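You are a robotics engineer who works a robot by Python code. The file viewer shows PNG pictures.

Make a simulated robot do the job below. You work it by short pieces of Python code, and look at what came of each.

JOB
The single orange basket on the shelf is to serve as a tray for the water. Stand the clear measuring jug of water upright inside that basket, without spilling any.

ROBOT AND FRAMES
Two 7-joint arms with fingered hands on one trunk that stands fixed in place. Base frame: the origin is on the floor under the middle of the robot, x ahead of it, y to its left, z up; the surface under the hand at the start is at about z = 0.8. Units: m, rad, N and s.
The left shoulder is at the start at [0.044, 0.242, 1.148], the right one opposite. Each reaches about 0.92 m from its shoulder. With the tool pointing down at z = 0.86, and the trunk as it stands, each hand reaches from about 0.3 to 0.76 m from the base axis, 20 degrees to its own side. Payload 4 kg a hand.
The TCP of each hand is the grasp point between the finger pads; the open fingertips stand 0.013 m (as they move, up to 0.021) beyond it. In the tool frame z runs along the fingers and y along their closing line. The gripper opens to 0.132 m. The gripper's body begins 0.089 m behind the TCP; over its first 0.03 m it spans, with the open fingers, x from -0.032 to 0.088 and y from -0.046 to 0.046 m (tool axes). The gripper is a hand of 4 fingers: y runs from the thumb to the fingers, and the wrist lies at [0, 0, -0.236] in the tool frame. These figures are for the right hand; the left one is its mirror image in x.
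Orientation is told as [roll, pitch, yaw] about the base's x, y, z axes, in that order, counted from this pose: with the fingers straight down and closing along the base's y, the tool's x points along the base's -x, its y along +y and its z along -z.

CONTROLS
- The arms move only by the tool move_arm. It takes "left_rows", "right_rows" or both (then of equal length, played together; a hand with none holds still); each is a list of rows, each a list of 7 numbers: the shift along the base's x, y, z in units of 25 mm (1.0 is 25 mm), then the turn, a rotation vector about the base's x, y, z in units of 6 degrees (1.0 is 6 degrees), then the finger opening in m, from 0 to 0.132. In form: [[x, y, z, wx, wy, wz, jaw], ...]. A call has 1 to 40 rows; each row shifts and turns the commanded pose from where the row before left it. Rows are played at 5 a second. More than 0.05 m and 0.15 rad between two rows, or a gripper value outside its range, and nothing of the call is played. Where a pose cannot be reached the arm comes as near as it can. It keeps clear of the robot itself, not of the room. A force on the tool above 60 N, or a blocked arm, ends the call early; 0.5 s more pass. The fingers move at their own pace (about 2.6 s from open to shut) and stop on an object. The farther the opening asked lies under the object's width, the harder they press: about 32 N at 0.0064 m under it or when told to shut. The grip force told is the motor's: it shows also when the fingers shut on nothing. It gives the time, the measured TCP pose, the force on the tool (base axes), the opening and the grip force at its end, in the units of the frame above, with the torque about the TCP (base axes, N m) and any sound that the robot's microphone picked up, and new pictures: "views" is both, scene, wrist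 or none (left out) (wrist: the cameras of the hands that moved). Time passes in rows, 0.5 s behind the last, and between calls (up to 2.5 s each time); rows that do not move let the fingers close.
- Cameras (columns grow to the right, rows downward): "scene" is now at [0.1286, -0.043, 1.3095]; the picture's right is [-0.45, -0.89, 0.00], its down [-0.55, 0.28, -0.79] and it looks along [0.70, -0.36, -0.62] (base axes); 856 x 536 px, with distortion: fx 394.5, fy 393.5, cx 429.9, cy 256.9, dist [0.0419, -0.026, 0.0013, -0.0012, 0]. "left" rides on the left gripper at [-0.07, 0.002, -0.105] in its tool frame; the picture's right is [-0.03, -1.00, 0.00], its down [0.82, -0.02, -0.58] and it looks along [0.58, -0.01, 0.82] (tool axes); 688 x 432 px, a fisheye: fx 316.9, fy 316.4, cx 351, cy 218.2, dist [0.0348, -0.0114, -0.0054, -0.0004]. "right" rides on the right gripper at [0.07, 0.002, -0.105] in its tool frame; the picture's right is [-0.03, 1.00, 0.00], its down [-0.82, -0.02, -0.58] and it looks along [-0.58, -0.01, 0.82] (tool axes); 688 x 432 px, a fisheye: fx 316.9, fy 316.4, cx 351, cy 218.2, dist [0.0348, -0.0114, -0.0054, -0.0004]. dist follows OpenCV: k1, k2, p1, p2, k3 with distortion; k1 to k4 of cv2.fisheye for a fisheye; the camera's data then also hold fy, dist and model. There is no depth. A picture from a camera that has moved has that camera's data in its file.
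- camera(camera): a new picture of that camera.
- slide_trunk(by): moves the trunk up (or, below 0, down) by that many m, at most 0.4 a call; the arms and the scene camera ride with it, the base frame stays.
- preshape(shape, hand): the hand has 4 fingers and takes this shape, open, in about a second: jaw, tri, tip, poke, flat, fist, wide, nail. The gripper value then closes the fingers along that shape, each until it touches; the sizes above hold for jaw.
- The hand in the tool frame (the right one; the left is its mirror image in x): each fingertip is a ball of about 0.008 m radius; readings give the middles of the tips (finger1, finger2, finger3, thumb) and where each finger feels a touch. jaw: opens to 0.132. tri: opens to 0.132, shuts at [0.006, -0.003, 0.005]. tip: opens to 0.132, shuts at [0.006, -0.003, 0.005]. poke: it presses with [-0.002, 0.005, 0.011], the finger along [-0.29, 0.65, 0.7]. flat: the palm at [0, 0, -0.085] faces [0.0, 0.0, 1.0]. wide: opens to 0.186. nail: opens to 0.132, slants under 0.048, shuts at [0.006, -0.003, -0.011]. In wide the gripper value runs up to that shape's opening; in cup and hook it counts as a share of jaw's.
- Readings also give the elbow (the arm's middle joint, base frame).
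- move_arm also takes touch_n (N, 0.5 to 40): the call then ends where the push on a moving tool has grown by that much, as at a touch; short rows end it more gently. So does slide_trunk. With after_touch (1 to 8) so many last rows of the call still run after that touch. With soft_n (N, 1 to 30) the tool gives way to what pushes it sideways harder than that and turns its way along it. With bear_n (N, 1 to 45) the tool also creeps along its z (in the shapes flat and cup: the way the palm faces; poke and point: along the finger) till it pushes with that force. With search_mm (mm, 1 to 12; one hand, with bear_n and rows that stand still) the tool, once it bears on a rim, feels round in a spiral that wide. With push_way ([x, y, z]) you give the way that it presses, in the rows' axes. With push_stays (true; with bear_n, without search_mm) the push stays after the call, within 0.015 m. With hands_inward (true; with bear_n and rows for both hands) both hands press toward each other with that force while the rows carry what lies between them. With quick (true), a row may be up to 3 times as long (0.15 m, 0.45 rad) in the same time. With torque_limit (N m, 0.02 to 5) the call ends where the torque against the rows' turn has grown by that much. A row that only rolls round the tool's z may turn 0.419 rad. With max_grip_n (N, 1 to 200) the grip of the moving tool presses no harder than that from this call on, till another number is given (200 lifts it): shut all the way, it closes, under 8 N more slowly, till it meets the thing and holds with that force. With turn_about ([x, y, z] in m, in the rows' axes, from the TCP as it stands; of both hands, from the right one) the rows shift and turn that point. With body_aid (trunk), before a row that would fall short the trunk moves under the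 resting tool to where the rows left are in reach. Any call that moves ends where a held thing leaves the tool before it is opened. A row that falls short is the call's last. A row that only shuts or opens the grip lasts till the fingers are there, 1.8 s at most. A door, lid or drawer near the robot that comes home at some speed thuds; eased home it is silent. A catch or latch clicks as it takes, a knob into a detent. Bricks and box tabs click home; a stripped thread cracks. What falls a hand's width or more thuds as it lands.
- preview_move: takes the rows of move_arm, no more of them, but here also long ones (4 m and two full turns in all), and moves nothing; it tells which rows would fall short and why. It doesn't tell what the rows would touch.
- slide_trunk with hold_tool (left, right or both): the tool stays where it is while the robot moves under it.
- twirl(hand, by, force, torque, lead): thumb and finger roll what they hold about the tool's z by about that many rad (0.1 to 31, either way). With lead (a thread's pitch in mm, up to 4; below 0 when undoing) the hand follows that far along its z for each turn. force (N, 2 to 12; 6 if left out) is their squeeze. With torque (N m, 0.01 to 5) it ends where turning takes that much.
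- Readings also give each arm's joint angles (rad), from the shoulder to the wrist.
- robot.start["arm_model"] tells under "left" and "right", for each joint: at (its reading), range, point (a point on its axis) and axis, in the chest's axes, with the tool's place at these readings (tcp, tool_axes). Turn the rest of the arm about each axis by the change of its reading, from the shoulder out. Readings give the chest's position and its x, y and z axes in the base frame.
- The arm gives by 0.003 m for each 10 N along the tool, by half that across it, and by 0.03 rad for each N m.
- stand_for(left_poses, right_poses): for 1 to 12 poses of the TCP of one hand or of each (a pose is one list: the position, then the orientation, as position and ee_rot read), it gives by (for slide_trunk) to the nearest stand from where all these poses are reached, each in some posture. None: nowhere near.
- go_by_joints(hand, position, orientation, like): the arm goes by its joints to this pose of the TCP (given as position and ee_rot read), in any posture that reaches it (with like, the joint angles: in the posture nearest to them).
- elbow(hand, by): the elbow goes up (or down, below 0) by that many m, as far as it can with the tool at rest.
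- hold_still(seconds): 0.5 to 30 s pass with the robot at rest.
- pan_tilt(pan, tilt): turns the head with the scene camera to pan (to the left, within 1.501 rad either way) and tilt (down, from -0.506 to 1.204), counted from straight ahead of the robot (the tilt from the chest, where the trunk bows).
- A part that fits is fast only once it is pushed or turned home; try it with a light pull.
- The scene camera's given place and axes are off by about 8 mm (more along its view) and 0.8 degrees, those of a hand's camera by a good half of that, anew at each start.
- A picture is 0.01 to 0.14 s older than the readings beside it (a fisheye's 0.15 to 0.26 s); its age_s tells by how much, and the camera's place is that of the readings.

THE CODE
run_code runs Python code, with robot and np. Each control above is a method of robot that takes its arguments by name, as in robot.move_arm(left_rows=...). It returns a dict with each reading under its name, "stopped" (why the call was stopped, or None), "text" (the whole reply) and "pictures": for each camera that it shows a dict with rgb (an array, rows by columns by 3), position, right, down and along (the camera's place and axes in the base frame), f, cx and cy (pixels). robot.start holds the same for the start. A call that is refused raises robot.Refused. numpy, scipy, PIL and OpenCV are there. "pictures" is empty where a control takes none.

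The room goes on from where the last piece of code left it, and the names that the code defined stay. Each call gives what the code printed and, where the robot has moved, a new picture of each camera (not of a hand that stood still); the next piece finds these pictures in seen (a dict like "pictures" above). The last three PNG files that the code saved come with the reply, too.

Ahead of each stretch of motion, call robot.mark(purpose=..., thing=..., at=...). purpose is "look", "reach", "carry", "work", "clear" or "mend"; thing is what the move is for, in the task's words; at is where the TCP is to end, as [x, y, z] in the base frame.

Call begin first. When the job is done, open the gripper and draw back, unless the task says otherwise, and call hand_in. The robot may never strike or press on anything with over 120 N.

Request:
begin()

```text
The code runs in /workdir/runs/start0.
t: 0.0
left_position: [0.4678, -0.0568, 1.1987]
left_ee_rot: [0.001, -0.001, -0.001]
left_contact_force: [-0.3, 0.0, -0.3]
left_wrist_torque: [-0.01, 0.01, 0.01]
left_opening: 0.1318
left_grip_force: 0.1
left_shape: jaw
left_fingertips: [[-0.0177, 0.074, 0.0051], [0.0182, 0.0731, 0.0046], [0.0184, -0.0739, 0.0055], [-0.018, -0.0742, 0.0055]]
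left_joint angles: [2.047, 0.017, -1.23, 1.216, -1.299, 2.011, -0.244]
left_elbow: [0.37, 0.219, 1.2919]
right_position: [0.3245, -0.4463, 1.097]
right_ee_rot: [0.0, 0.0, 0.003]
right_contact_force: [-0.6, 0.2, 0.1]
right_wrist_torque: [0.02, 0.0, -0.04]
right_opening: 0.132
right_grip_force: 0.1
right_shape: jaw
right_fingertips: [[0.0184, 0.0736, 0.0054], [-0.0181, 0.0731, 0.0046], [-0.0184, -0.0737, 0.005], [0.0174, -0.0741, 0.0052]]
right_joint angles: [0.421, 2.164, -0.127, 2.094, -0.963, 1.497, 1.932]
right_elbow: [0.01, -0.5379, 1.3435]
trunk travel left (down, up): [-0.375, 0.38]
chest position: [0.0243, -0.0001, 1.1473]
chest axes: [[0.9958, 0.0002, -0.092], [-0.0002, 1.0, 0.0001], [0.092, 0.0, 0.9958]]
head pan, tilt: [-0.469, 0.661]
at 0 s; pictures: scene, right, left
```

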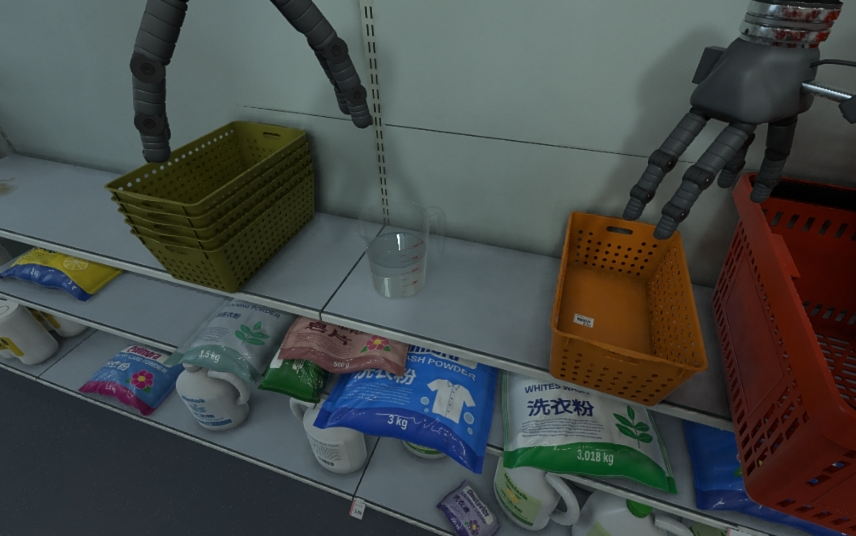

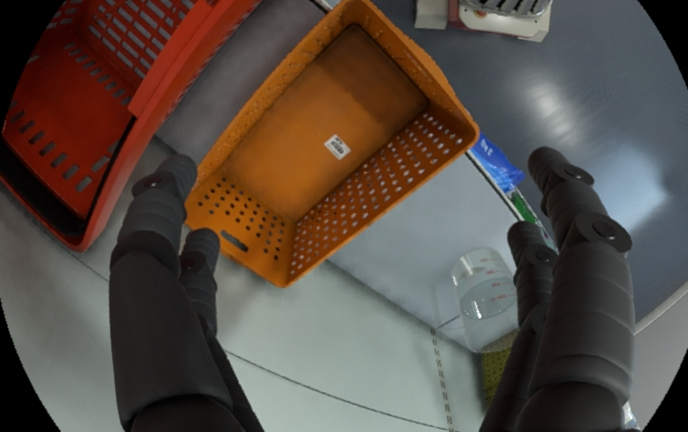

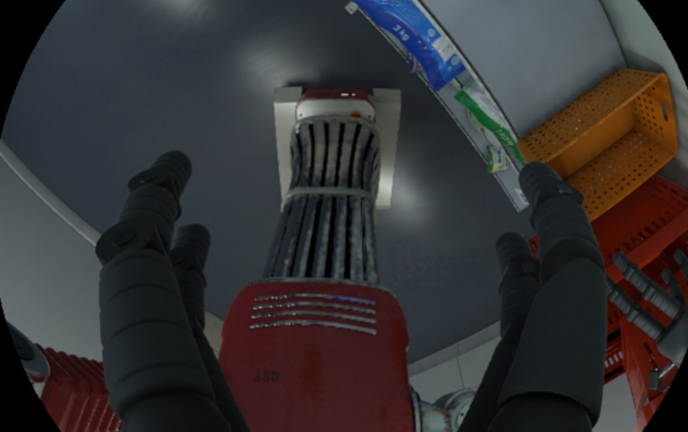

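```python
import numpy as np, cv2
from PIL import Image
s=robot.start
print(s.keys())
for k,p in s['pictures'].items():
    print(k,{a:b for a,b in p.items() if a!='rgb'})
print(s['arm_model'])
P0=s['pictures']
def crop(p,x0,y0,x1,y1,sc,name,gain=1.0):
    im=p['rgb'][y0:y1,x0:x1]
    im=np.clip(im.astype(float)*gain,0,255).astype(np.uint8)
    im=cv2.resize(im,None,fx=sc,fy=sc,interpolation=cv2.INTER_CUBIC)
    Image.fromarray(im).save(name)
crop(P0['scene'],330,170,490,330,6,'a.png',1.6)
crop(P0['right'],400,220,560,380,6,'b.png',1.4)
crop(P0['scene'],520,180,760,430,4,'c.png',1.6)
```

```text
dict_keys(['stopped', 'text', 't', 'left_position', 'left_ee_rot', 'left_contact_force', 'left_wrist_torque', 'left_opening', 'left_grip_force', 'left_shape', 'left_fingertips', 'left_joint angles', 'left_elbow', 'right_position', 'right_ee_rot', 'right_contact_force', 'right_wrist_torque', 'right_opening', 'right_grip_force', 'right_shape', 'right_fingertips', 'right_joint angles', 'right_elbow', 'trunk travel left (down, up)', 'chest position', 'chest axes', 'head pan, tilt', 'pictures', 'arm_model'])
scene {'position': array([ 0.1286, -0.043 ,  1.3095]), 'right': array([-4.530e-01, -8.915e-01,  3.000e-04]), 'down': array([-0.5486,  0.2785, -0.7884]), 'along': array([ 0.7028, -0.3573, -0.6152]), 'f': 394.5, 'cx': 429.9, 'cy': 256.9, 'fy': 393.5, 'dist': array([ 0.0419, -0.026 ,  0.0013, -0.0012,  0.    ]), 'model': 'radial', 'age_s': 0.122}
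right {'position': array([ 0.2557, -0.4453,  1.2025]), 'right': array([0.0231, 0.9997, 0.0011]), 'down': array([ 0.8169, -0.0194,  0.5765]), 'along': array([ 0.5763, -0.0124, -0.8171]), 'f': 316.9, 'cx': 351.0, 'cy': 218.2, 'fy': 316.4, 'dist': array([ 0.0348, -0.0114, -0.0054, -0.0004]), 'model': 'fisheye', 'age_s': 0.192}
left {'position': array([ 0.5375, -0.0554,  1.303 ]), 'right': array([ 2.480e-02, -9.997e-01,  4.000e-04]), 'down': array([-0.8157, -0.02  ,  0.578 ]), 'along': array([-0.5778, -0.0146, -0.816 ]), 'f': 316.9, 'cx': 351.0, 'cy': 218.2, 'fy': 316.4, 'dist': array([ 0.0348, -0.0114, -0.0054, -0.0004]), 'model': 'fisheye', 'age_s': 0.25}
{'left': {'at': [2.04727, 0.01815, -1.23098, 1.21719, -1.2987, 2.01062, -0.24347], 'range': [[-1.15192, 2.96706], [-0.40143, 2.56563], [-2.56563, 2.56563], [0.03491, 2.51327], [-2.86234, 2.86234], [-2.00713, 2.00713], [-3.00197, 3.00197]], 'point': [[0.019, 0.1705, 0.0014], [0.019, 0.2425, 0.0014], [0.1133, 0.2444, 0.0501], [0.3288, 0.2198, 0.1732], [0.3746, 0.1387, 0.2296], [0.4142, -0.0562, 0.3282], [0.4192, -0.0562, 0.2735]], 'axis': [[0.0, -1.0, 0.0001], [-0.4593, 0.0001, 0.8883], [-0.8881, -0.0182, -0.4593], [0.4385, -0.3333, -0.8347], [-0.1782, 0.878, -0.4442], [0.9663, 0.2413, 0.0893], [-0.092, 0.0001, 0.9958]], 'slides': [False, False, False, False, False, False, False], 'tcp': [0.4359, -0.0562, 0.0929], 'tool_axes': [[-0.9958, -0.0002, -0.092], [-0.0001, 1.0, -0.0001], [0.092, -0.0001, -0.9958]]}, 'right': {'at': [0.42062, 2.16368, -0.12706, 2.09509, -0.96429, 1.49767, 1.9326], 'range': [[-1.15192, 2.96706], [-0.40143, 2.56563], [-2.56563, 2.56563], [0.03491, 2.51327], [-2.86234, 2.86234], [-2.00713, 2.00713], [-3.00197, 3.00197]], 'point': [[0.019, -0.1704, 0.0015], [0.019, -0.2423, 0.0015], [-0.0052, -0.3303, 0.0555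], [-0.0325, -0.5378, 0.1913], [0.0737, -0.524, 0.211], [0.2813, -0.4455, 0.2139], [0.2863, -0.4455, 0.1591]], 'axis': [[0.0, -1.0, 0.0001], [-0.9125, 0.0, -0.409], [-0.2285, -0.8293, 0.5099], [-0.2208, 0.5542, 0.8026], [0.9352, 0.3539, 0.0128], [-0.3534, 0.9349, -0.0326], [0.0919, 0.0, -0.9958]], 'slides': [False, False, False, False, False, False, False], 'tcp': [0.303, -0.4455, -0.0215], 'tool_axes': [[-0.9958, -0.001, -0.0919], [-0.001, 1.0, -0.0001], [0.0919, 0.0, -0.9958]]}}
at 0 s; pictures: a.png, b.png, c.png
```

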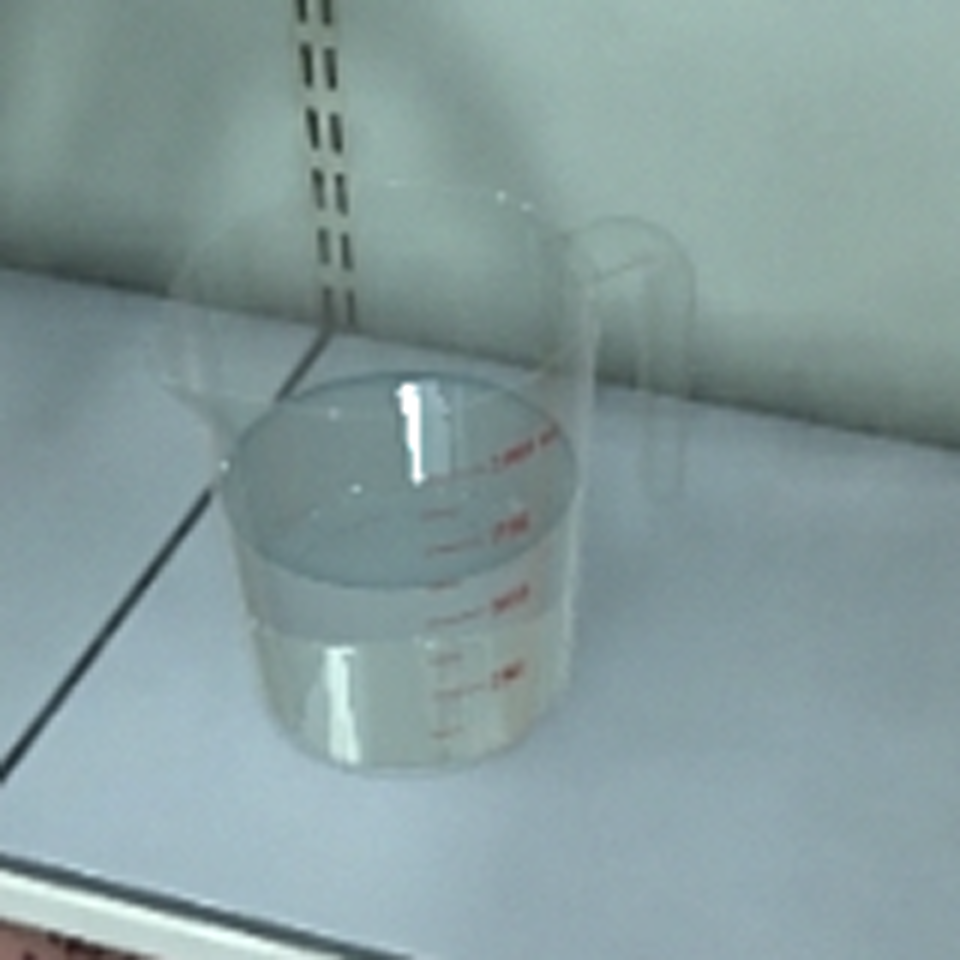

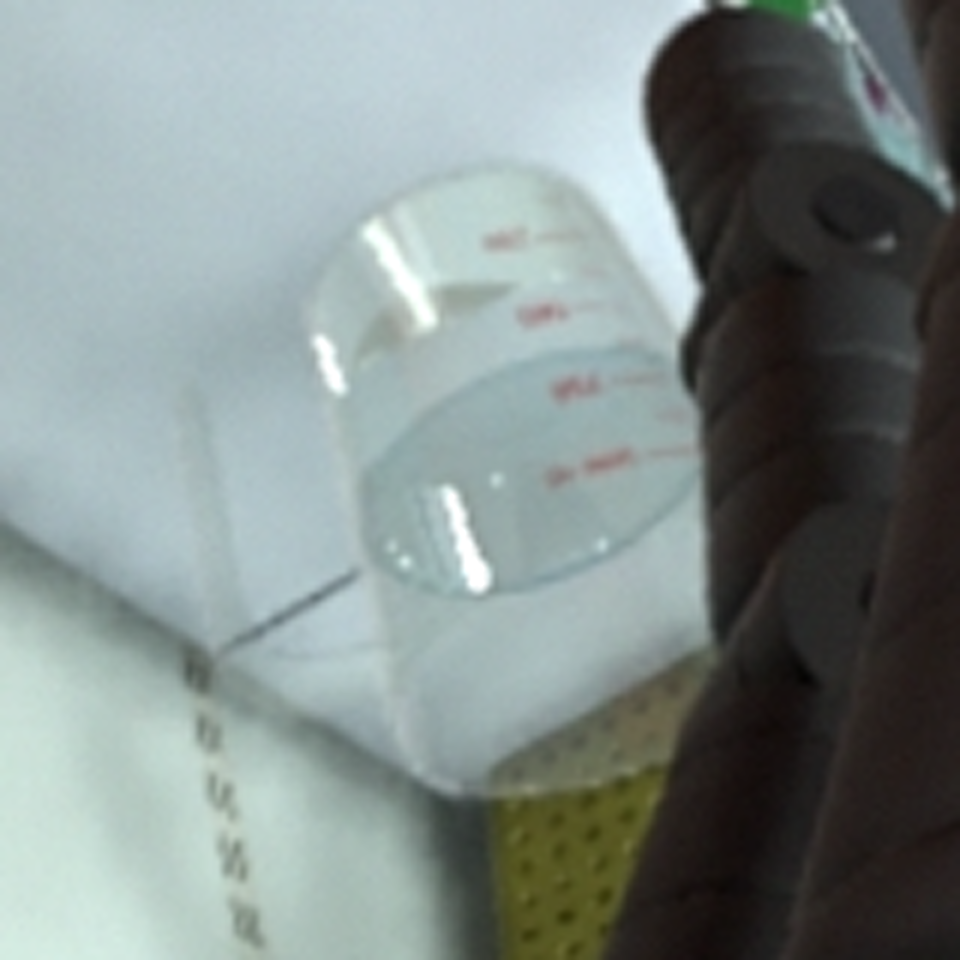

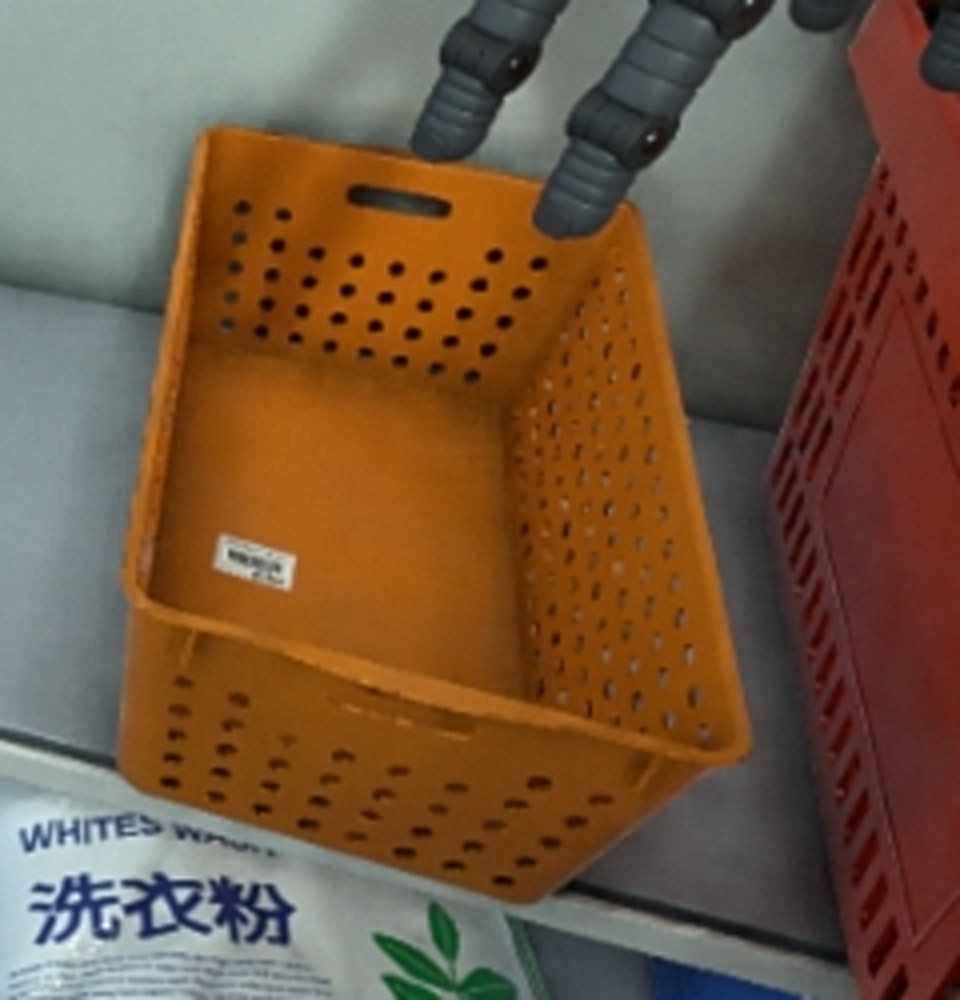

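```python
def Rm(p): return np.array([p['right'],p['down'],p['along']],float)
def Kof(p): return np.array([[p['f'],0,p['cx']],[0,p['fy'],p['cy']],[0,0,1.]])
def ray(p,u,v):
    pt=np.array([[[u,v]]],float)
    if p['model']=='fisheye': n=cv2.fisheye.undistortPoints(pt,Kof(p),np.array(p['dist'],float))[0,0]
    else: n=cv2.undistortPoints(pt,Kof(p),np.array(p['dist'],float))[0,0]
    d=Rm(p).T@np.array([n[0],n[1],1]); return d/np.linalg.norm(d)
def proj(p,X):
    X=np.atleast_2d(np.array(X,float)); c=(X-p['position'])@Rm(p).T
    if p['model']=='fisheye':
        r=np.hypot(c[:,0],c[:,1]); th=np.arctan2(r,c[:,2]); k=p['dist']
        td=th*(1+k[0]*th**2+k[1]*th**4+k[2]*th**6+k[3]*th**8)
        return np.stack([p['cx']+p['f']*td*c[:,0]/r,p['cy']+p['fy']*td*c[:,1]/r],1)
    return cv2.projectPoints(c.reshape(-1,1,3),np.zeros(3),np.zeros(3),Kof(p),np.array(p['dist'],float))[0].reshape(-1,2)
def onz(p,u,v,z):
    d=ray(p,u,v); return p['position']+d*(z-p['position'][2])/d[2]
def tri(*obs):
    A=np.zeros((3,3));b=np.zeros(3)
    for p,u,v in obs:
        d=ray(p,u,v);M=np.eye(3)-np.outer(d,d);A+=M;b+=M@p['position']
    X=np.linalg.solve(A,b)
    return X.round(4),[ (proj(p,X)[0]-[u,v]).round(1).tolist() for p,u,v in obs]
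def avg(cam,n=8):
    ims=[]
    for i in range(n):
        p=robot.camera(camera=cam)['pictures'][cam]; ims.append(p['rgb'].astype(float))
    p=dict(p); p['rgb']=np.mean(ims,0); return p
S=avg('scene');Rr=avg('right');L=avg('left')
def crop(p,x0,y0,x1,y1,sc,name,gain=1.0,lo=0,pts=None,grid=True):
    im=p['rgb'][y0:y1,x0:x1].astype(np.float32)
    im=cv2.resize(im,None,fx=sc,fy=sc,interpolation=cv2.INTER_CUBIC)
    im=np.clip((im-lo)*gain,0,255).astype(np.uint8).copy()
    if grid:
        st=10 if sc>=5 else 20
        for x in range((x0//st+1)*st,x1,st):
            X=int((x-x0+.5)*sc); cv2.line(im,(X,0),(X,8),(255,255,0),1); cv2.putText(im,str(x),(X-12,20),0,0.35,(255,255,0),1)
        for y in range((y0//st+1)*st,y1,st):
            Y=int((y-y0+.5)*sc); cv2.line(im,(0,Y),(8,Y),(255,255,0),1); cv2.putText(im,str(y),(10,Y+4),0,0.35,(255,255,0),1)
    if pts is not None:
        for q in proj(p,pts):
            cv2.circle(im,(int((q[0]-x0+.5)*sc),int((q[1]-y0+.5)*sc)),1,(255,0,255),-1)
    Image.fromarray(im).save(name)
crop(S,340,180,470,310,8,'a.png',3.0,50)
crop(Rr,410,230,540,370,7,'b.png',2.2,70)
crop(Rr,160,0,500,310,3,'c.png',1.4)
print(S['position'],Rr['position'])
```

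```text
[ 0.1286 -0.043   1.3095] [ 0.2557 -0.4453  1.2025]
at 0 s; pictures: a.png, b.png, c.png
```

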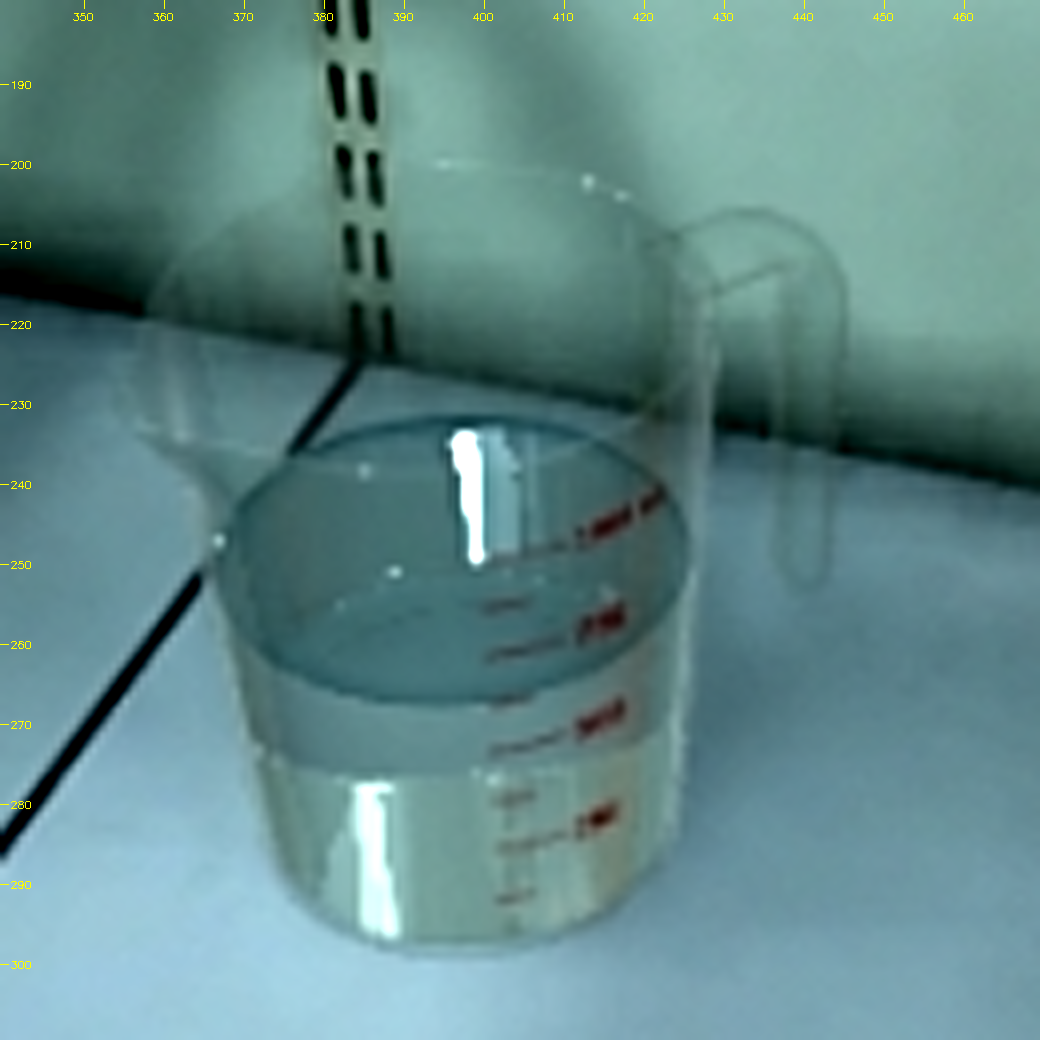

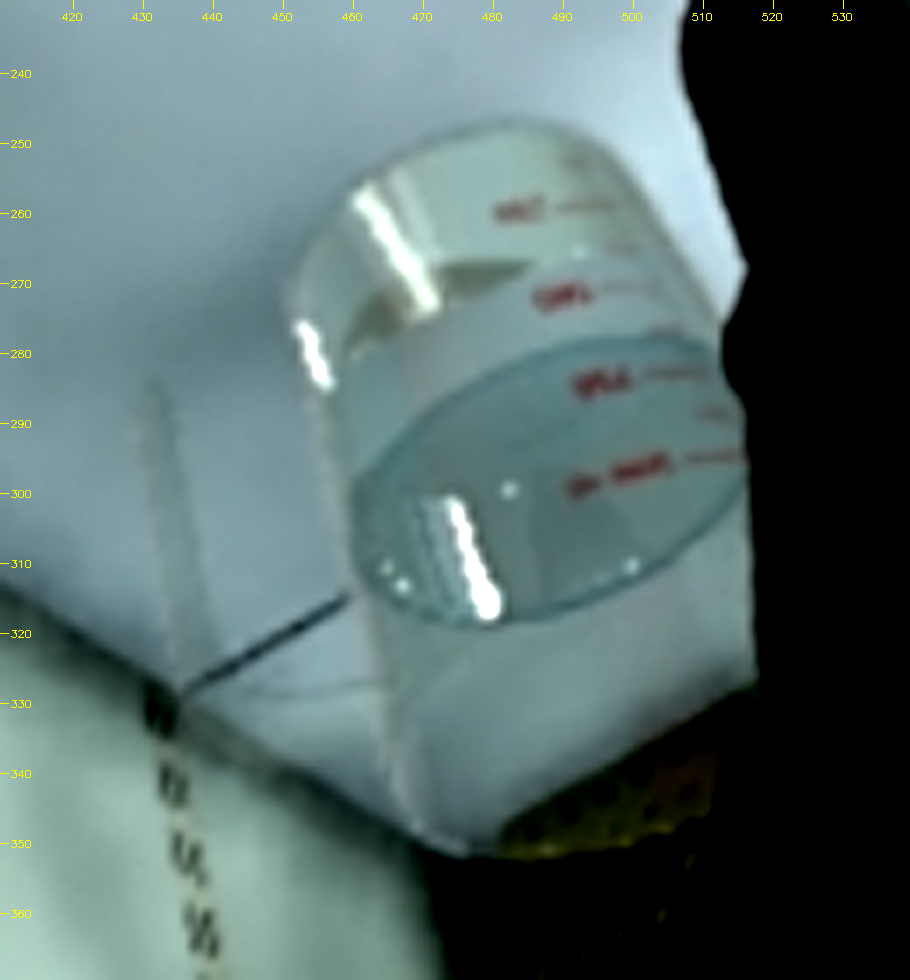

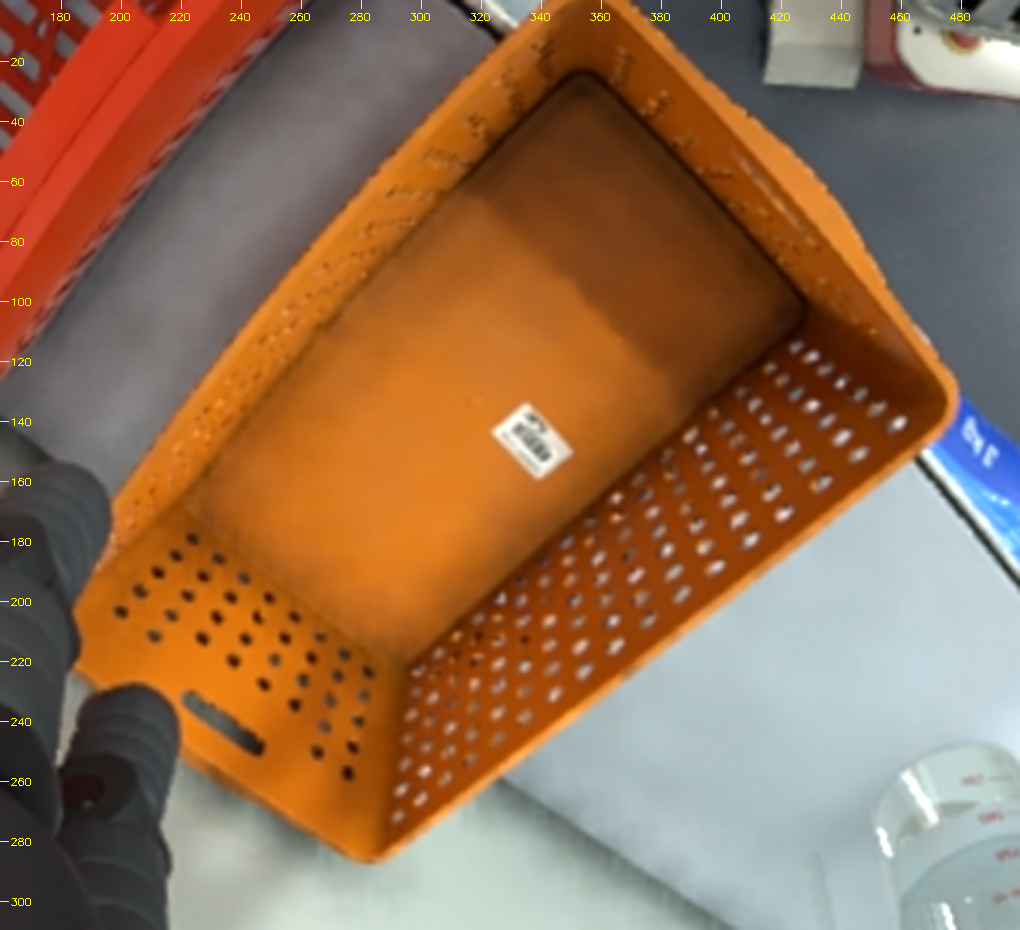

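```python
print('label',tri((S,583.5,320),(Rr,337,146.3)))
print('seam back',tri((S,384.5,225),(Rr,435,329)))
print('250',tri((S,414,281.8),(Rr,484,259.5)))
print('500',tri((S,414.6,269.3),(Rr,490,271.8)))
print('750',tri((S,414.7,257.2),(Rr,495.7,284.3)))
print('handle tip',tri((S,440.5,252),(Rr,431.3,283.7)))
print('slot',tri((S,619.5,229.8),(Rr,234,240.5)))
print('rim back left',tri((S,571.5,212),(Rr,283,286)))
print('rim front left',tri((S,551,326),(Rr,478,133)))
print('rim back right',tri((S,678.5,229),(Rr,178,213)))
print('floor back left',tri((S,566,265),(Rr,294,221)))
print('floor back right',tri((S,646,280),(Rr,220,169)))
crop(S,520,180,760,430,4,'a.png',1.8)
crop(L,480,40,688,260,4,'b.png',1.8)
crop(S,0,0,856,536,1,'c.png',1.8,grid=False)
```

```text
label (array([ 0.4083, -0.4653,  0.834 ]), [[1.1, 1.2], [0.5, 1.9]])
seam back (array([ 0.8133, -0.2816,  0.8304]), [[0.7, 2.5], [0.1, 2.6]])
250 (array([ 0.5829, -0.2455,  0.8639]), [[0.9, 2.2], [0.3, 2.5]])
500 (array([ 0.5806, -0.2461,  0.8931]), [[0.8, 2.1], [0.2, 2.4]])
750 (array([ 0.5796, -0.2463,  0.9193]), [[0.7, 1.9], [0.2, 2.3]])
handle tip (array([ 0.6337, -0.3239,  0.8638]), [[1.0, 2.8], [0.3, 3.4]])
slot (array([ 0.4821, -0.5877,  0.9272]), [[0.9, 1.4], [0.3, 2.3]])
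rim back left (array([ 0.5461, -0.536 ,  0.9409]), [[0.7, 2.0], [0.1, 3.0]])
rim front left (array([ 0.3545, -0.3294,  0.9379]), [[2.6, 3.0], [0.9, 4.9]])
rim back right (array([ 0.4143, -0.6232,  0.9619]), [[-0.2, -0.2], [-0.1, -0.4]])
floor back left (array([ 0.5222, -0.5324,  0.838 ]), [[1.6, 2.4], [0.6, 3.6]])
floor back right (array([ 0.4242, -0.6194,  0.8481]), [[0.5, 0.4], [0.2, 0.8]])
at 0 s; pictures: a.png, b.png, c.png
```

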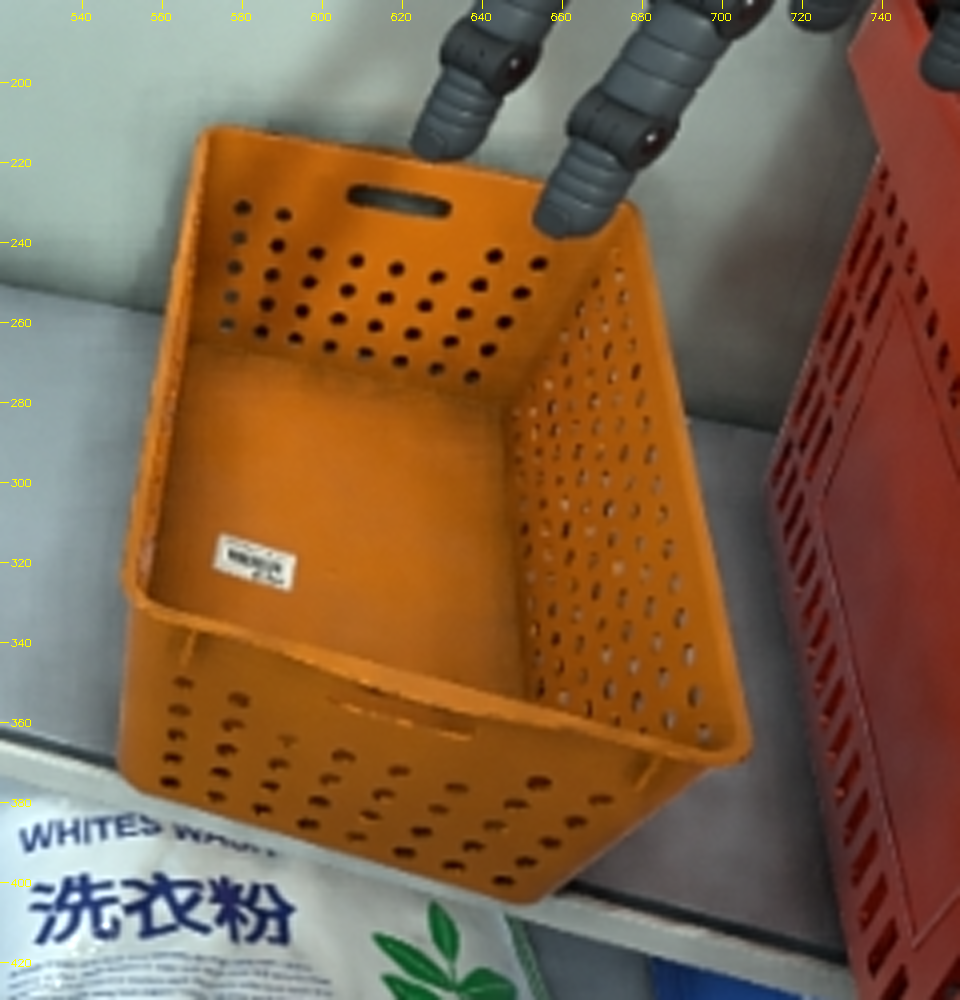

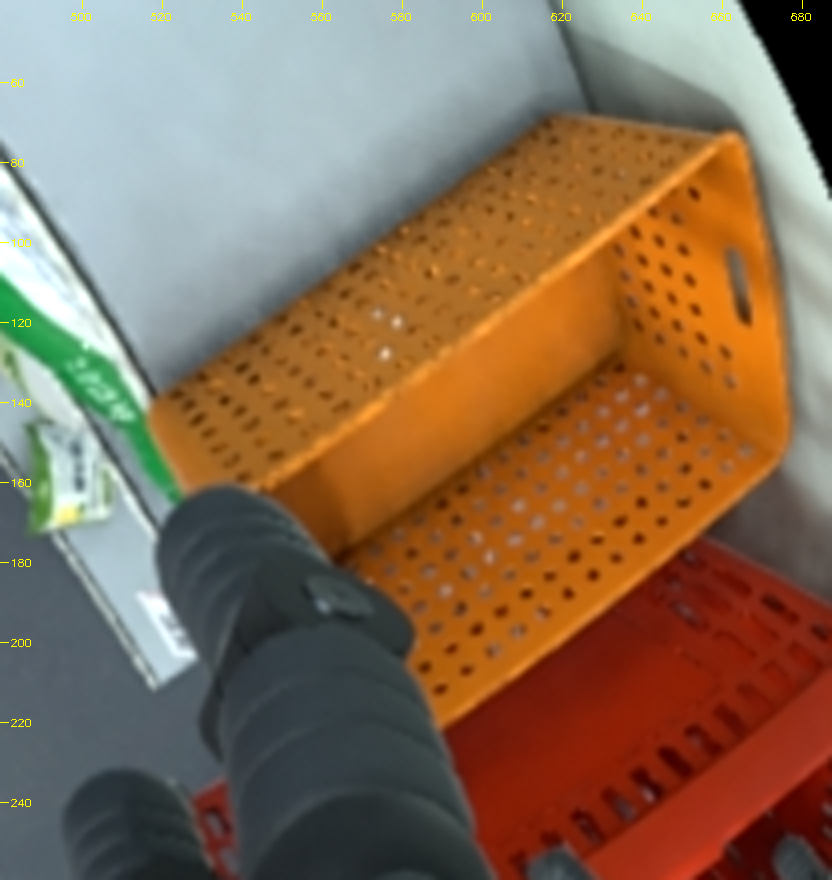

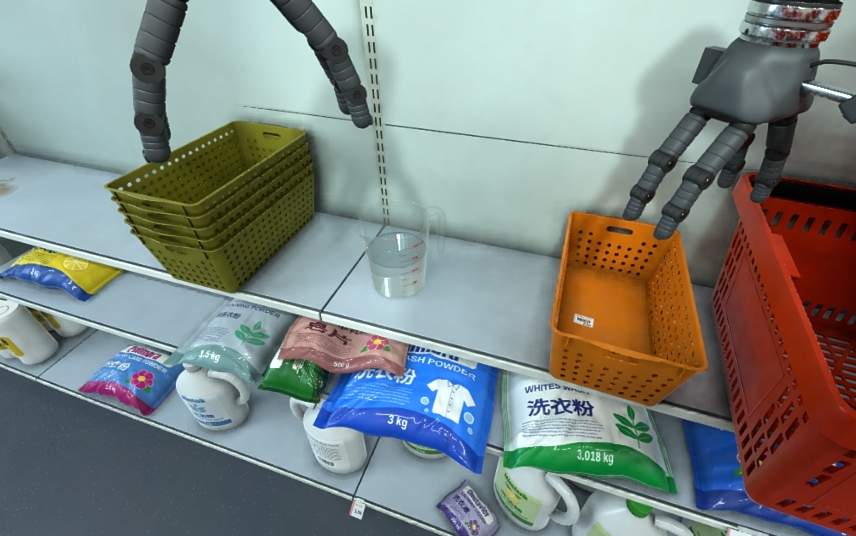

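```python
from scipy.spatial.transform import Rotation as Rot
R0=np.diag([-1.,1,-1])
def Rtool(e): return Rot.from_euler('xyz',e).as_matrix()@R0
def tips(r,h): return np.array(r[h+'_position'])+np.array(r[h+'_fingertips'])@Rtool(r[h+'_ee_rot']).T
tr=tips(s,'right');tl=tips(s,'left')
print(tr,proj(S,tr),proj(Rr,tr));print(tl,proj(S,tl),proj(L,tl))
def ball(c,r,p):
    d=c-p['position'];d/=np.linalg.norm(d);a=np.cross(d,[0,0,1]);a/=np.linalg.norm(a);b=np.cross(d,a)
    return [c+r*(np.cos(t)*a+np.sin(t)*b) for t in np.linspace(0,6.28,24)]
crop(S,610,130,810,250,5,'a.png',2.0,pts=np.vstack([ball(c,.008,S) for c in tr]))
crop(S,120,70,390,180,4,'b.png',2.0,pts=np.vstack([ball(c,.008,S) for c in tl]))
crop(Rr,100,120,640,300,2,'c.png',2.0,pts=np.vstack([ball(c,.008,Rr) for c in tr]))
```

```text
[[ 0.30587928 -0.37275553  1.0916    ]
 [ 0.34238062 -0.37314603  1.0924    ]
 [ 0.34312102 -0.51994447  1.092     ]
 [ 0.30732238 -0.52045187  1.0918    ]] [[655.67985908 238.81363737]
 [625.07007324 219.46993062]
 [717.69097324 187.93538998]
 [750.10510169 202.14875759]] [[526.83227202 160.08790045]
 [507.14163013 230.7050648 ]
 [199.71710048 237.22291391]
 [176.62482601 170.73584856]]
[[ 0.48557901  0.01718732  1.19369171]
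 [ 0.44967765  0.01632272  1.1941549 ]
 [ 0.4493317  -0.13067603  1.19310771]
 [ 0.48573136 -0.13101243  1.19314381]] [[142.22254987 140.39476075]
 [140.75718191 157.4324455 ]
 [348.69863869 126.11753722]
 [336.31855174 113.00643271]] [[173.62589735 164.80590758]
 [194.56838658 233.60191195]
 [502.68465729 238.74583989]
 [526.3790101  171.61506208]]
at 0 s; pictures: a.png, b.png, c.png
```

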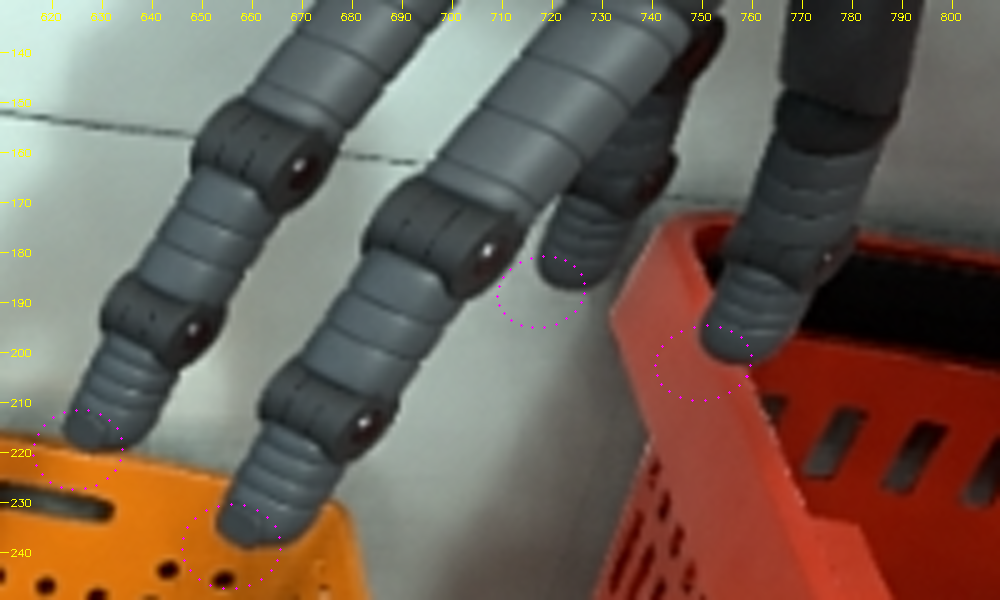

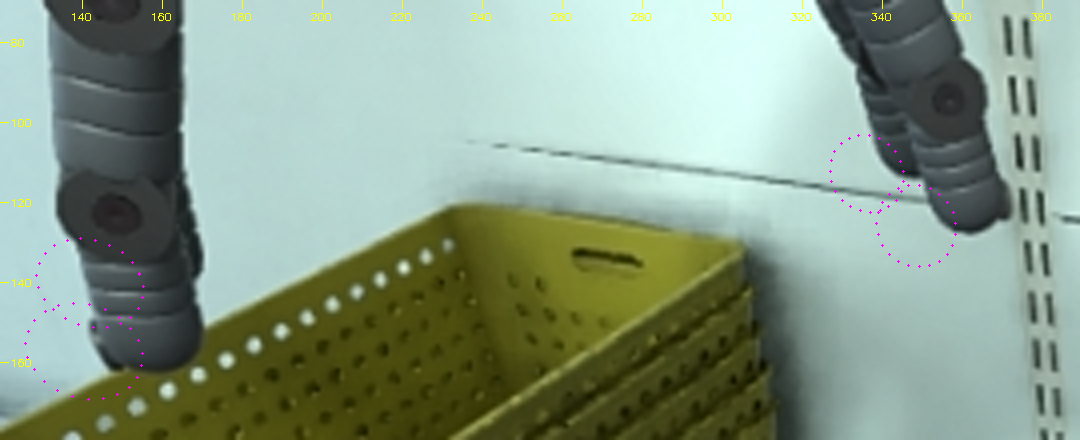

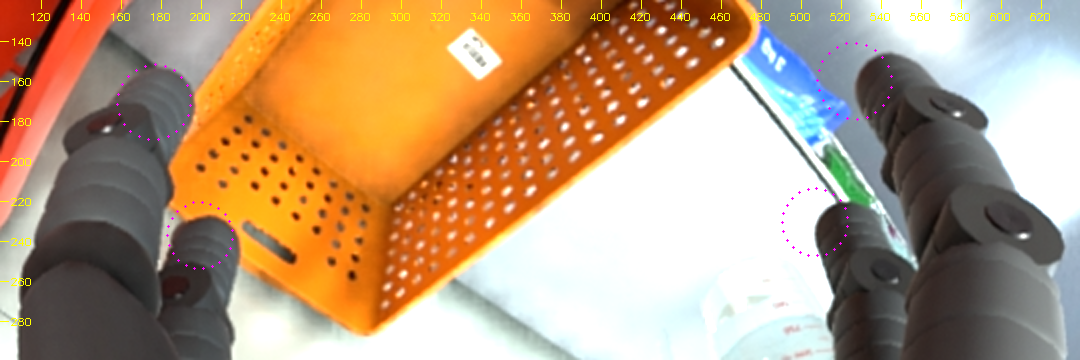

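```python
from scipy.optimize import least_squares
def c2(x0,y0,sc): return lambda X,Y:(x0+X/sc-.5,y0+Y/sc-.5)
fs=c2(520,180,4);fr=c2(160,0,3);fl=c2(480,40,4)
obs=[]
sb=[(227,324),(262,331),(296,339),(331,346),(366,353),(401,361),(437,369),(472,376)]
rb=[(368,672),(344,654),(320,636),(294,617),(269,598),(244,578),(219,558),(193,538)]
for a,b in zip(sb,rb): obs.append({'S':fs(*a),'R':fr(*b)})
for a,b in zip([(243,207),(284,214),(495,256),(539,263)],[(348,773),(318,752),(154,636),(121,611)]): obs.append({'S':fs(*a),'R':fr(*b)})
obs[8]['L']=fl(694,193)
obs.append({'S':fs(399,200),'R':fr(223,723),'L':fl(738,286)})
obs.append({'S':fs(255,562),'R':fr(532,441)})
obs+= [{'S':(384.5,225),'R':(435,329)},{'S':(414,281.8),'R':(484,259.5)},{'S':(414.6,269.3),'R':(490,271.8)},{'S':(414.7,257.2),'R':(495.7,284.3)}]
cams={'S':S,'R':Rr,'L':L}
def adj(p,d):
    q=dict(p);q['position']=p['position']+d[:3];M=Rot.from_rotvec(d[3:]).as_matrix()
    for k in('right','down','along'):q[k]=M@p[k]
    return q
X0=np.array([tri(*[(cams[k],*v) for k,v in o.items()])[0] for o in obs])
# fingertip ball centres as seen
ft=[('S','right',0,(662.5,230)),('S','right',1,(631,211.5)),('S','right',2,(725.5,179.5)),('S','right',3,(758,194)),
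    ('S','left',1,(157,149)),('S','left',2,(361.5,117)),('S','left',3,(348,104)),
    ('R','right',0,(546,164.5)),('R','right',1,(524,238)),('R','right',2,(203,243)),('R','right',3,(178,172))]
def res(x):
    C={k:adj(cams[k],x[6*i:6*i+6]) for i,k in enumerate('SRL')}
    off=x[18:20];X=x[20:].reshape(-1,3);r=[]
    for o,Xi in zip(obs,X):
        for k,v in o.items(): r+=list((proj(C[k],Xi)[0]-v)/0.5)
    for k,h,i,v in ft:
        t=np.array(s[h+'_fingertips'][i])+[0,np.sign(s[h+'_fingertips'][i][1])*off[0],off[1]]
        W=np.array(s[h+'_position'])+Rtool(s[h+'_ee_rot'])@t
        r+=list((proj(C[k],W)[0]-v)/(2 if k=='S' else 4))
    r+=list(x[0:3]/.006)+list(x[3:6]/.009)+list(x[6:9]/.0035)+list(x[9:12]/.006)+list(x[12:15]/.0035)+list(x[15:18]/.006)+list(off/.005)
    r+=list((X[:8,2]-X[:8,2].mean())/.001)+list((X[8:12,2]-X[8:12,2].mean())/.001)
    r+=[(X[13,2]-X[14,2]-.003)/.003]
    return np.array(r)
sol=least_squares(res,np.r_[np.zeros(20),X0.ravel()])
np.set_printoptions(precision=4,suppress=True,linewidth=150)
print(sol.x[:18].reshape(3,6),sol.x[18:20],sol.cost);print(sol.x[20:].reshape(-1,3))
S2,R2,L2=[adj(cams[k],sol.x[6*i:6*i+6]) for i,k in enumerate('SRL')]
print(res(sol.x).round(1))
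```

```text
[[-0.0014  0.0099  0.0039  0.0055  0.012   0.0023]
 [ 0.0009 -0.0044 -0.0015 -0.0007 -0.0045 -0.0005]
 [ 0.0029  0.0049 -0.0019  0.0057 -0.0016  0.0025]] [ 0.0009 -0.0043] 32.45782088764961
[[ 0.5326 -0.5591  0.8242]
 [ 0.5209 -0.5698  0.8244]
 [ 0.5095 -0.5801  0.8244]
 [ 0.4981 -0.5913  0.8243]
 [ 0.4868 -0.6019  0.8244]
 [ 0.4752 -0.6123  0.8243]
 [ 0.4636 -0.6226  0.8244]
 [ 0.4525 -0.6334  0.8243]
 [ 0.5394 -0.5577  0.8908]
 [ 0.5288 -0.5702  0.8891]
 [ 0.4639 -0.6314  0.8888]
 [ 0.451  -0.6434  0.889 ]
 [ 0.5047 -0.6084  0.8977]
 [ 0.4182 -0.472   0.8095]
 [ 0.8412 -0.2783  0.8073]
 [ 0.5989 -0.2406  0.8441]
 [ 0.5963 -0.2413  0.8751]
 [ 0.5952 -0.2416  0.9027]]
[ 0.4  0.3  0.2  0.4  0.   0.3 -0.   0.2 -0.2 -0.1 -0.1 -0.2 -0.1 -0.1 -0.  -0.1 -0.1 -0.  -0.1 -0.1 -0.  -0.1 -0.  -0.1 -0.2 -0.1 -0.1 -0.1  0.2
  0.1  0.1  0.2  2.8 -0.4  0.5 -0.2 -1.6 -2.4  0.5  0.   0.3  0.3  0.5 -1.1  0.5 -0.4  0.4 -0.6  0.4 -0.1 -3.5  2.  -1.5  0.4  1.4  2.2  0.1 -0.
  0.1  0.1 -0.1 -0.1 -0.1 -0.2  0.1  0.3  0.   0.3  0.   0.1  0.   0.1 -0.1 -0.2 -0.  -0.2 -0.2  0.2  0.3 -0.1 -0.5  0.3 -0.6  0.1 -0.7 -0.6 -0.2
  0.1 -0.   0.1 -0.3 -0.2 -0.4 -0.7 -0.4 -0.2 -0.2  0.4 -0.2  1.6  0.7  0.6  1.3  0.3  0.2 -1.3 -0.4 -0.1 -0.7 -0.1  0.8  1.4 -0.6  1.  -0.3  0.4
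  0.2 -0.9 -0.2  0.1  0.1 -0.   0.1  0.   0.  -0.1  1.4 -0.3 -0.6 -0.4 -0.3]
at 0 s; pictures: none, as the robot has not moved
```

```python
Xs=sol.x[20:].reshape(-1,3)
crop(L2,610,60,688,170,9,'a.png',1.8,pts=Xs[:13])
crop(L,610,60,688,170,9,'b.png',1.8,pts=X0[:13])
obs_all=[dict(o) for o in obs]
for o in obs:o.pop('L',None)
sol=least_squares(res,np.r_[np.zeros(20),X0.ravel()])
print(sol.x[:18].reshape(3,6),sol.x[18:20],sol.cost);print(sol.x[20:].reshape(-1,3))
```

```text
[[-0.0022  0.0093  0.0033  0.0075  0.0121  0.0042]
 [ 0.0009 -0.0044 -0.0027 -0.0019 -0.0043 -0.0006]
 [-0.     -0.     -0.      0.     -0.      0.    ]] [ 0.001  -0.0031] 6.703001223680316
[[ 0.5349 -0.5606  0.8199]
 [ 0.5231 -0.5713  0.8201]
 [ 0.5117 -0.5818  0.8201]
 [ 0.5002 -0.5931  0.82  ]
 [ 0.4888 -0.6038  0.8201]
 [ 0.4772 -0.6142  0.82  ]
 [ 0.4655 -0.6247  0.82  ]
 [ 0.4543 -0.6355  0.8199]
 [ 0.5455 -0.5608  0.8835]
 [ 0.5322 -0.5726  0.8838]
 [ 0.4669 -0.6348  0.8833]
 [ 0.4538 -0.647   0.8834]
 [ 0.5009 -0.6053  0.9011]
 [ 0.4193 -0.4727  0.806 ]
 [ 0.8446 -0.2778  0.8035]
 [ 0.6004 -0.2402  0.8411]
 [ 0.5977 -0.2409  0.8723]
 [ 0.5965 -0.2412  0.9001]]
at 0 s; pictures: a.png, b.png
```

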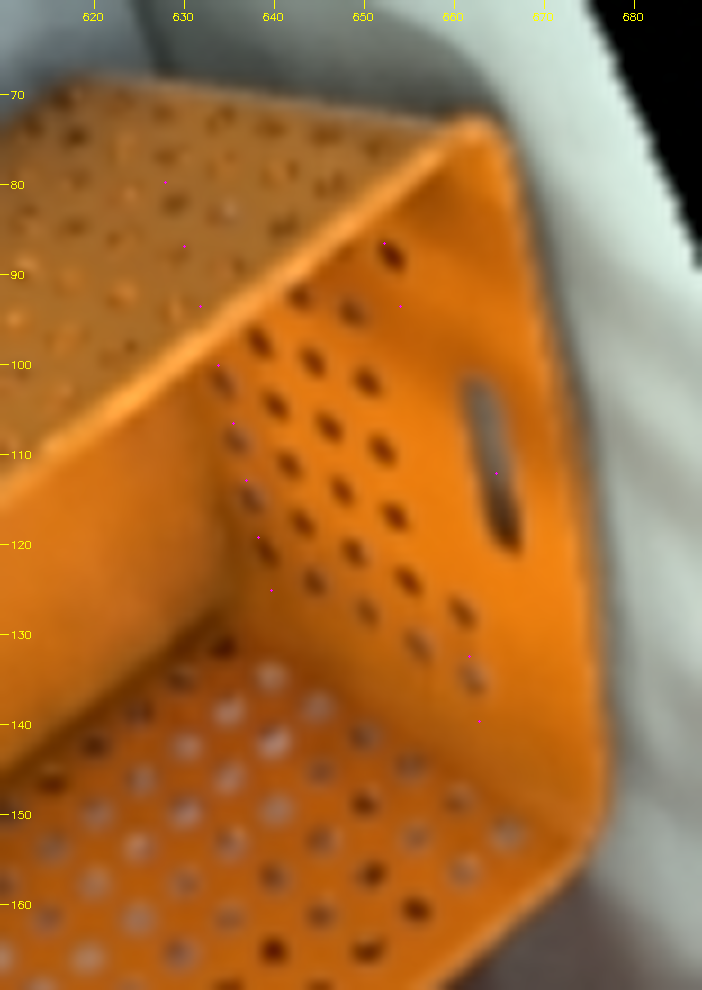

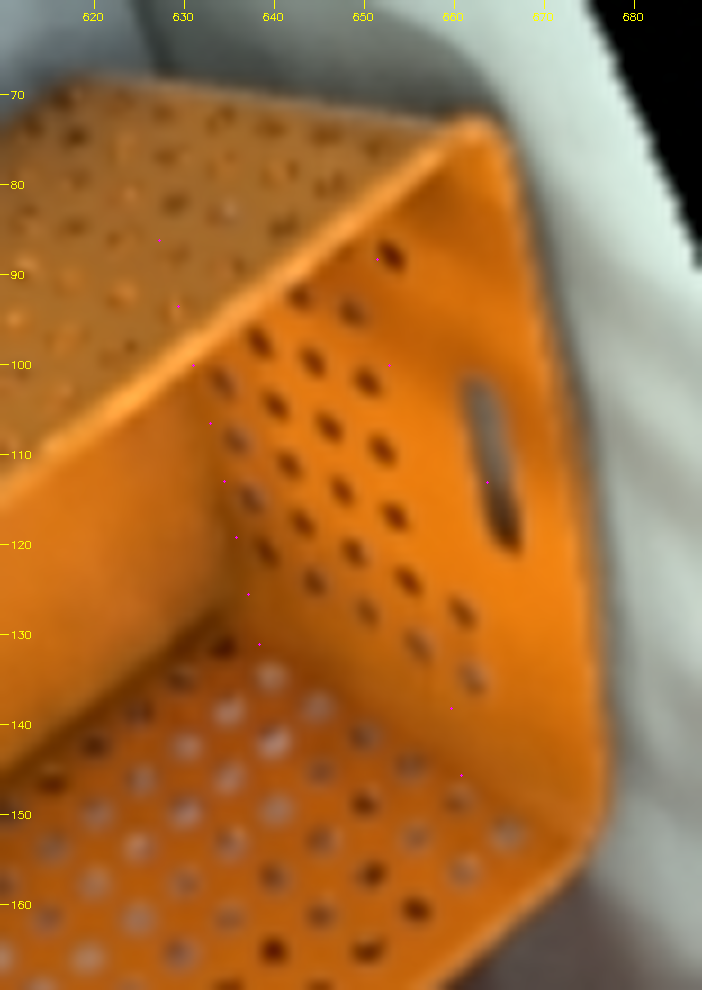

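```python
for i,v in {9:(653.1,88),10:(660.8,127.6),11:(662.2,134.9),7:(639,121),6:(637.5,114.7),5:(635.9,108.4),4:(634.3,102),12:(664.2,111)}.items(): obs[i]['L']=v
sol=least_squares(res,np.r_[np.zeros(20),X0.ravel()])
print(sol.x[:18].reshape(3,6),sol.x[18:20],sol.cost);print(sol.x[20:].reshape(-1,3))
S2,R2,L2=[adj(cams[k],sol.x[6*i:6*i+6]) for i,k in enumerate('SRL')]
ga=c2(340,180,8);gb=c2(410,230,7)
wS=[ga(*q) for q in [(215,575),(240,495),(320,437),(460,415),(580,433),(660,485),(689,545),(660,617),(570,680),(440,704),(320,688),(245,640)]]
wR=[gb(*q) for q in [(352,510),(400,430),(500,367),(600,339),(680,338),(735,505),(650,577),(560,612),(480,625),(400,606)]]
rS=[ga(*q) for q in [(445,162),(588,180),(622,195),(690,250),(716,310),(640,420),(365,470),(260,455),(150,310),(200,245),(280,198)]]
rR=[gb(*q) for q in [(460,852),(560,853),(660,833),(415,820)]]
bS=[ga(*q) for q in [(285,885),(340,932),(450,955),(560,938),(640,890),(678,835)]]
bR=[gb(*q) for q in [(290,285),(320,220),(380,165),(450,130),(520,119),(580,132)]]
def fitc(sets,z0):
    f=lambda x:np.array([np.linalg.norm(onz(p,*q,x[2])[:2]-x[:2])-x[3] for p,pts in sets for q in pts])
    o=least_squares(f,[.63,-.25,z0,.05]);return o.x,(f(o.x)*1000).round(1)
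print('water',fitc([(S2,wS),(R2,wR)],.88))
print('rim',fitc([(S2,rS),(R2,rR)],.96))
print('bottom',fitc([(S2,bS),(R2,bR)],.81))
print('handle tip',tri((S2,440.5,252),(R2,431.3,283.7)))
print('rim back left',tri((S2,571.5,212),(R2,283,286),(L2,663,73)))
print('rim front left',tri((S2,551,326),(R2,478,133)))
print('rim back right',tri((S2,678.5,230),(L2,676,151)))
```

```text
[[-0.0022  0.0095  0.004   0.0068  0.0109  0.0036]
 [ 0.0009 -0.0044 -0.0017 -0.0024 -0.0056 -0.0012]
 [-0.0003  0.001  -0.0018  0.0041  0.0004  0.0001]] [ 0.001  -0.0043] 7.829290777484075
[[ 0.5351 -0.5608  0.8216]
 [ 0.5233 -0.5715  0.8218]
 [ 0.5119 -0.582   0.8218]
 [ 0.5004 -0.5932  0.8217]
 [ 0.4891 -0.6039  0.8217]
 [ 0.4774 -0.6144  0.8216]
 [ 0.4658 -0.6249  0.8216]
 [ 0.4544 -0.6355  0.8217]
 [ 0.5454 -0.5608  0.8854]
 [ 0.5322 -0.5727  0.8858]
 [ 0.4666 -0.6344  0.8854]
 [ 0.4536 -0.6466  0.8856]
 [ 0.5013 -0.6057  0.9024]
 [ 0.4196 -0.4729  0.8075]
 [ 0.8451 -0.2783  0.8052]
 [ 0.6009 -0.2406  0.8425]
 [ 0.5981 -0.2413  0.8737]
 [ 0.5969 -0.2415  0.9015]]
water (array([ 0.6527, -0.2301,  0.8856,  0.0531]), array([-1.1,  0.6,  2.2, -0.1,  0.1, -0.5,  0.1, -0.5,  0. , -0.3,  0.3, -0.7, -0.1,  1.5,  0.5, -0.3, -0.1,  0.5,  0.5, -0.9, -0.4, -1.5]))
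rim (array([ 0.65  , -0.2293,  0.9519,  0.0592]), array([ 0.5,  0.8, -0. , -1.5, -0.5,  0.5, -0.8,  1.6, -0. , -1.6, -1.6,  2. ,  0.1,  0.9, -0.4]))
bottom (array([ 0.6517, -0.2308,  0.8085,  0.0493]), array([-0.1,  0.6, -0.2, -0.2, -0.2,  0.5, -0. , -0.3, -0.2,  0.6,  0.4, -0.7]))
handle tip (array([ 0.6553, -0.3229,  0.8414]), [[0.2, 0.6], [0.1, 0.8]])
rim back left (array([ 0.5647, -0.5472,  0.9212]), [[0.4, -0.0], [0.2, 0.1], [-0.1, -0.2]])
rim front left (array([ 0.3608, -0.3287,  0.9215]), [[1.6, 1.9], [0.5, 3.1]])
rim back right (array([ 0.4385, -0.6691,  0.9196]), [[-0.5, 0.5], [0.5, 0.3]])
at 0 s; pictures: none, as the robot has not moved
```

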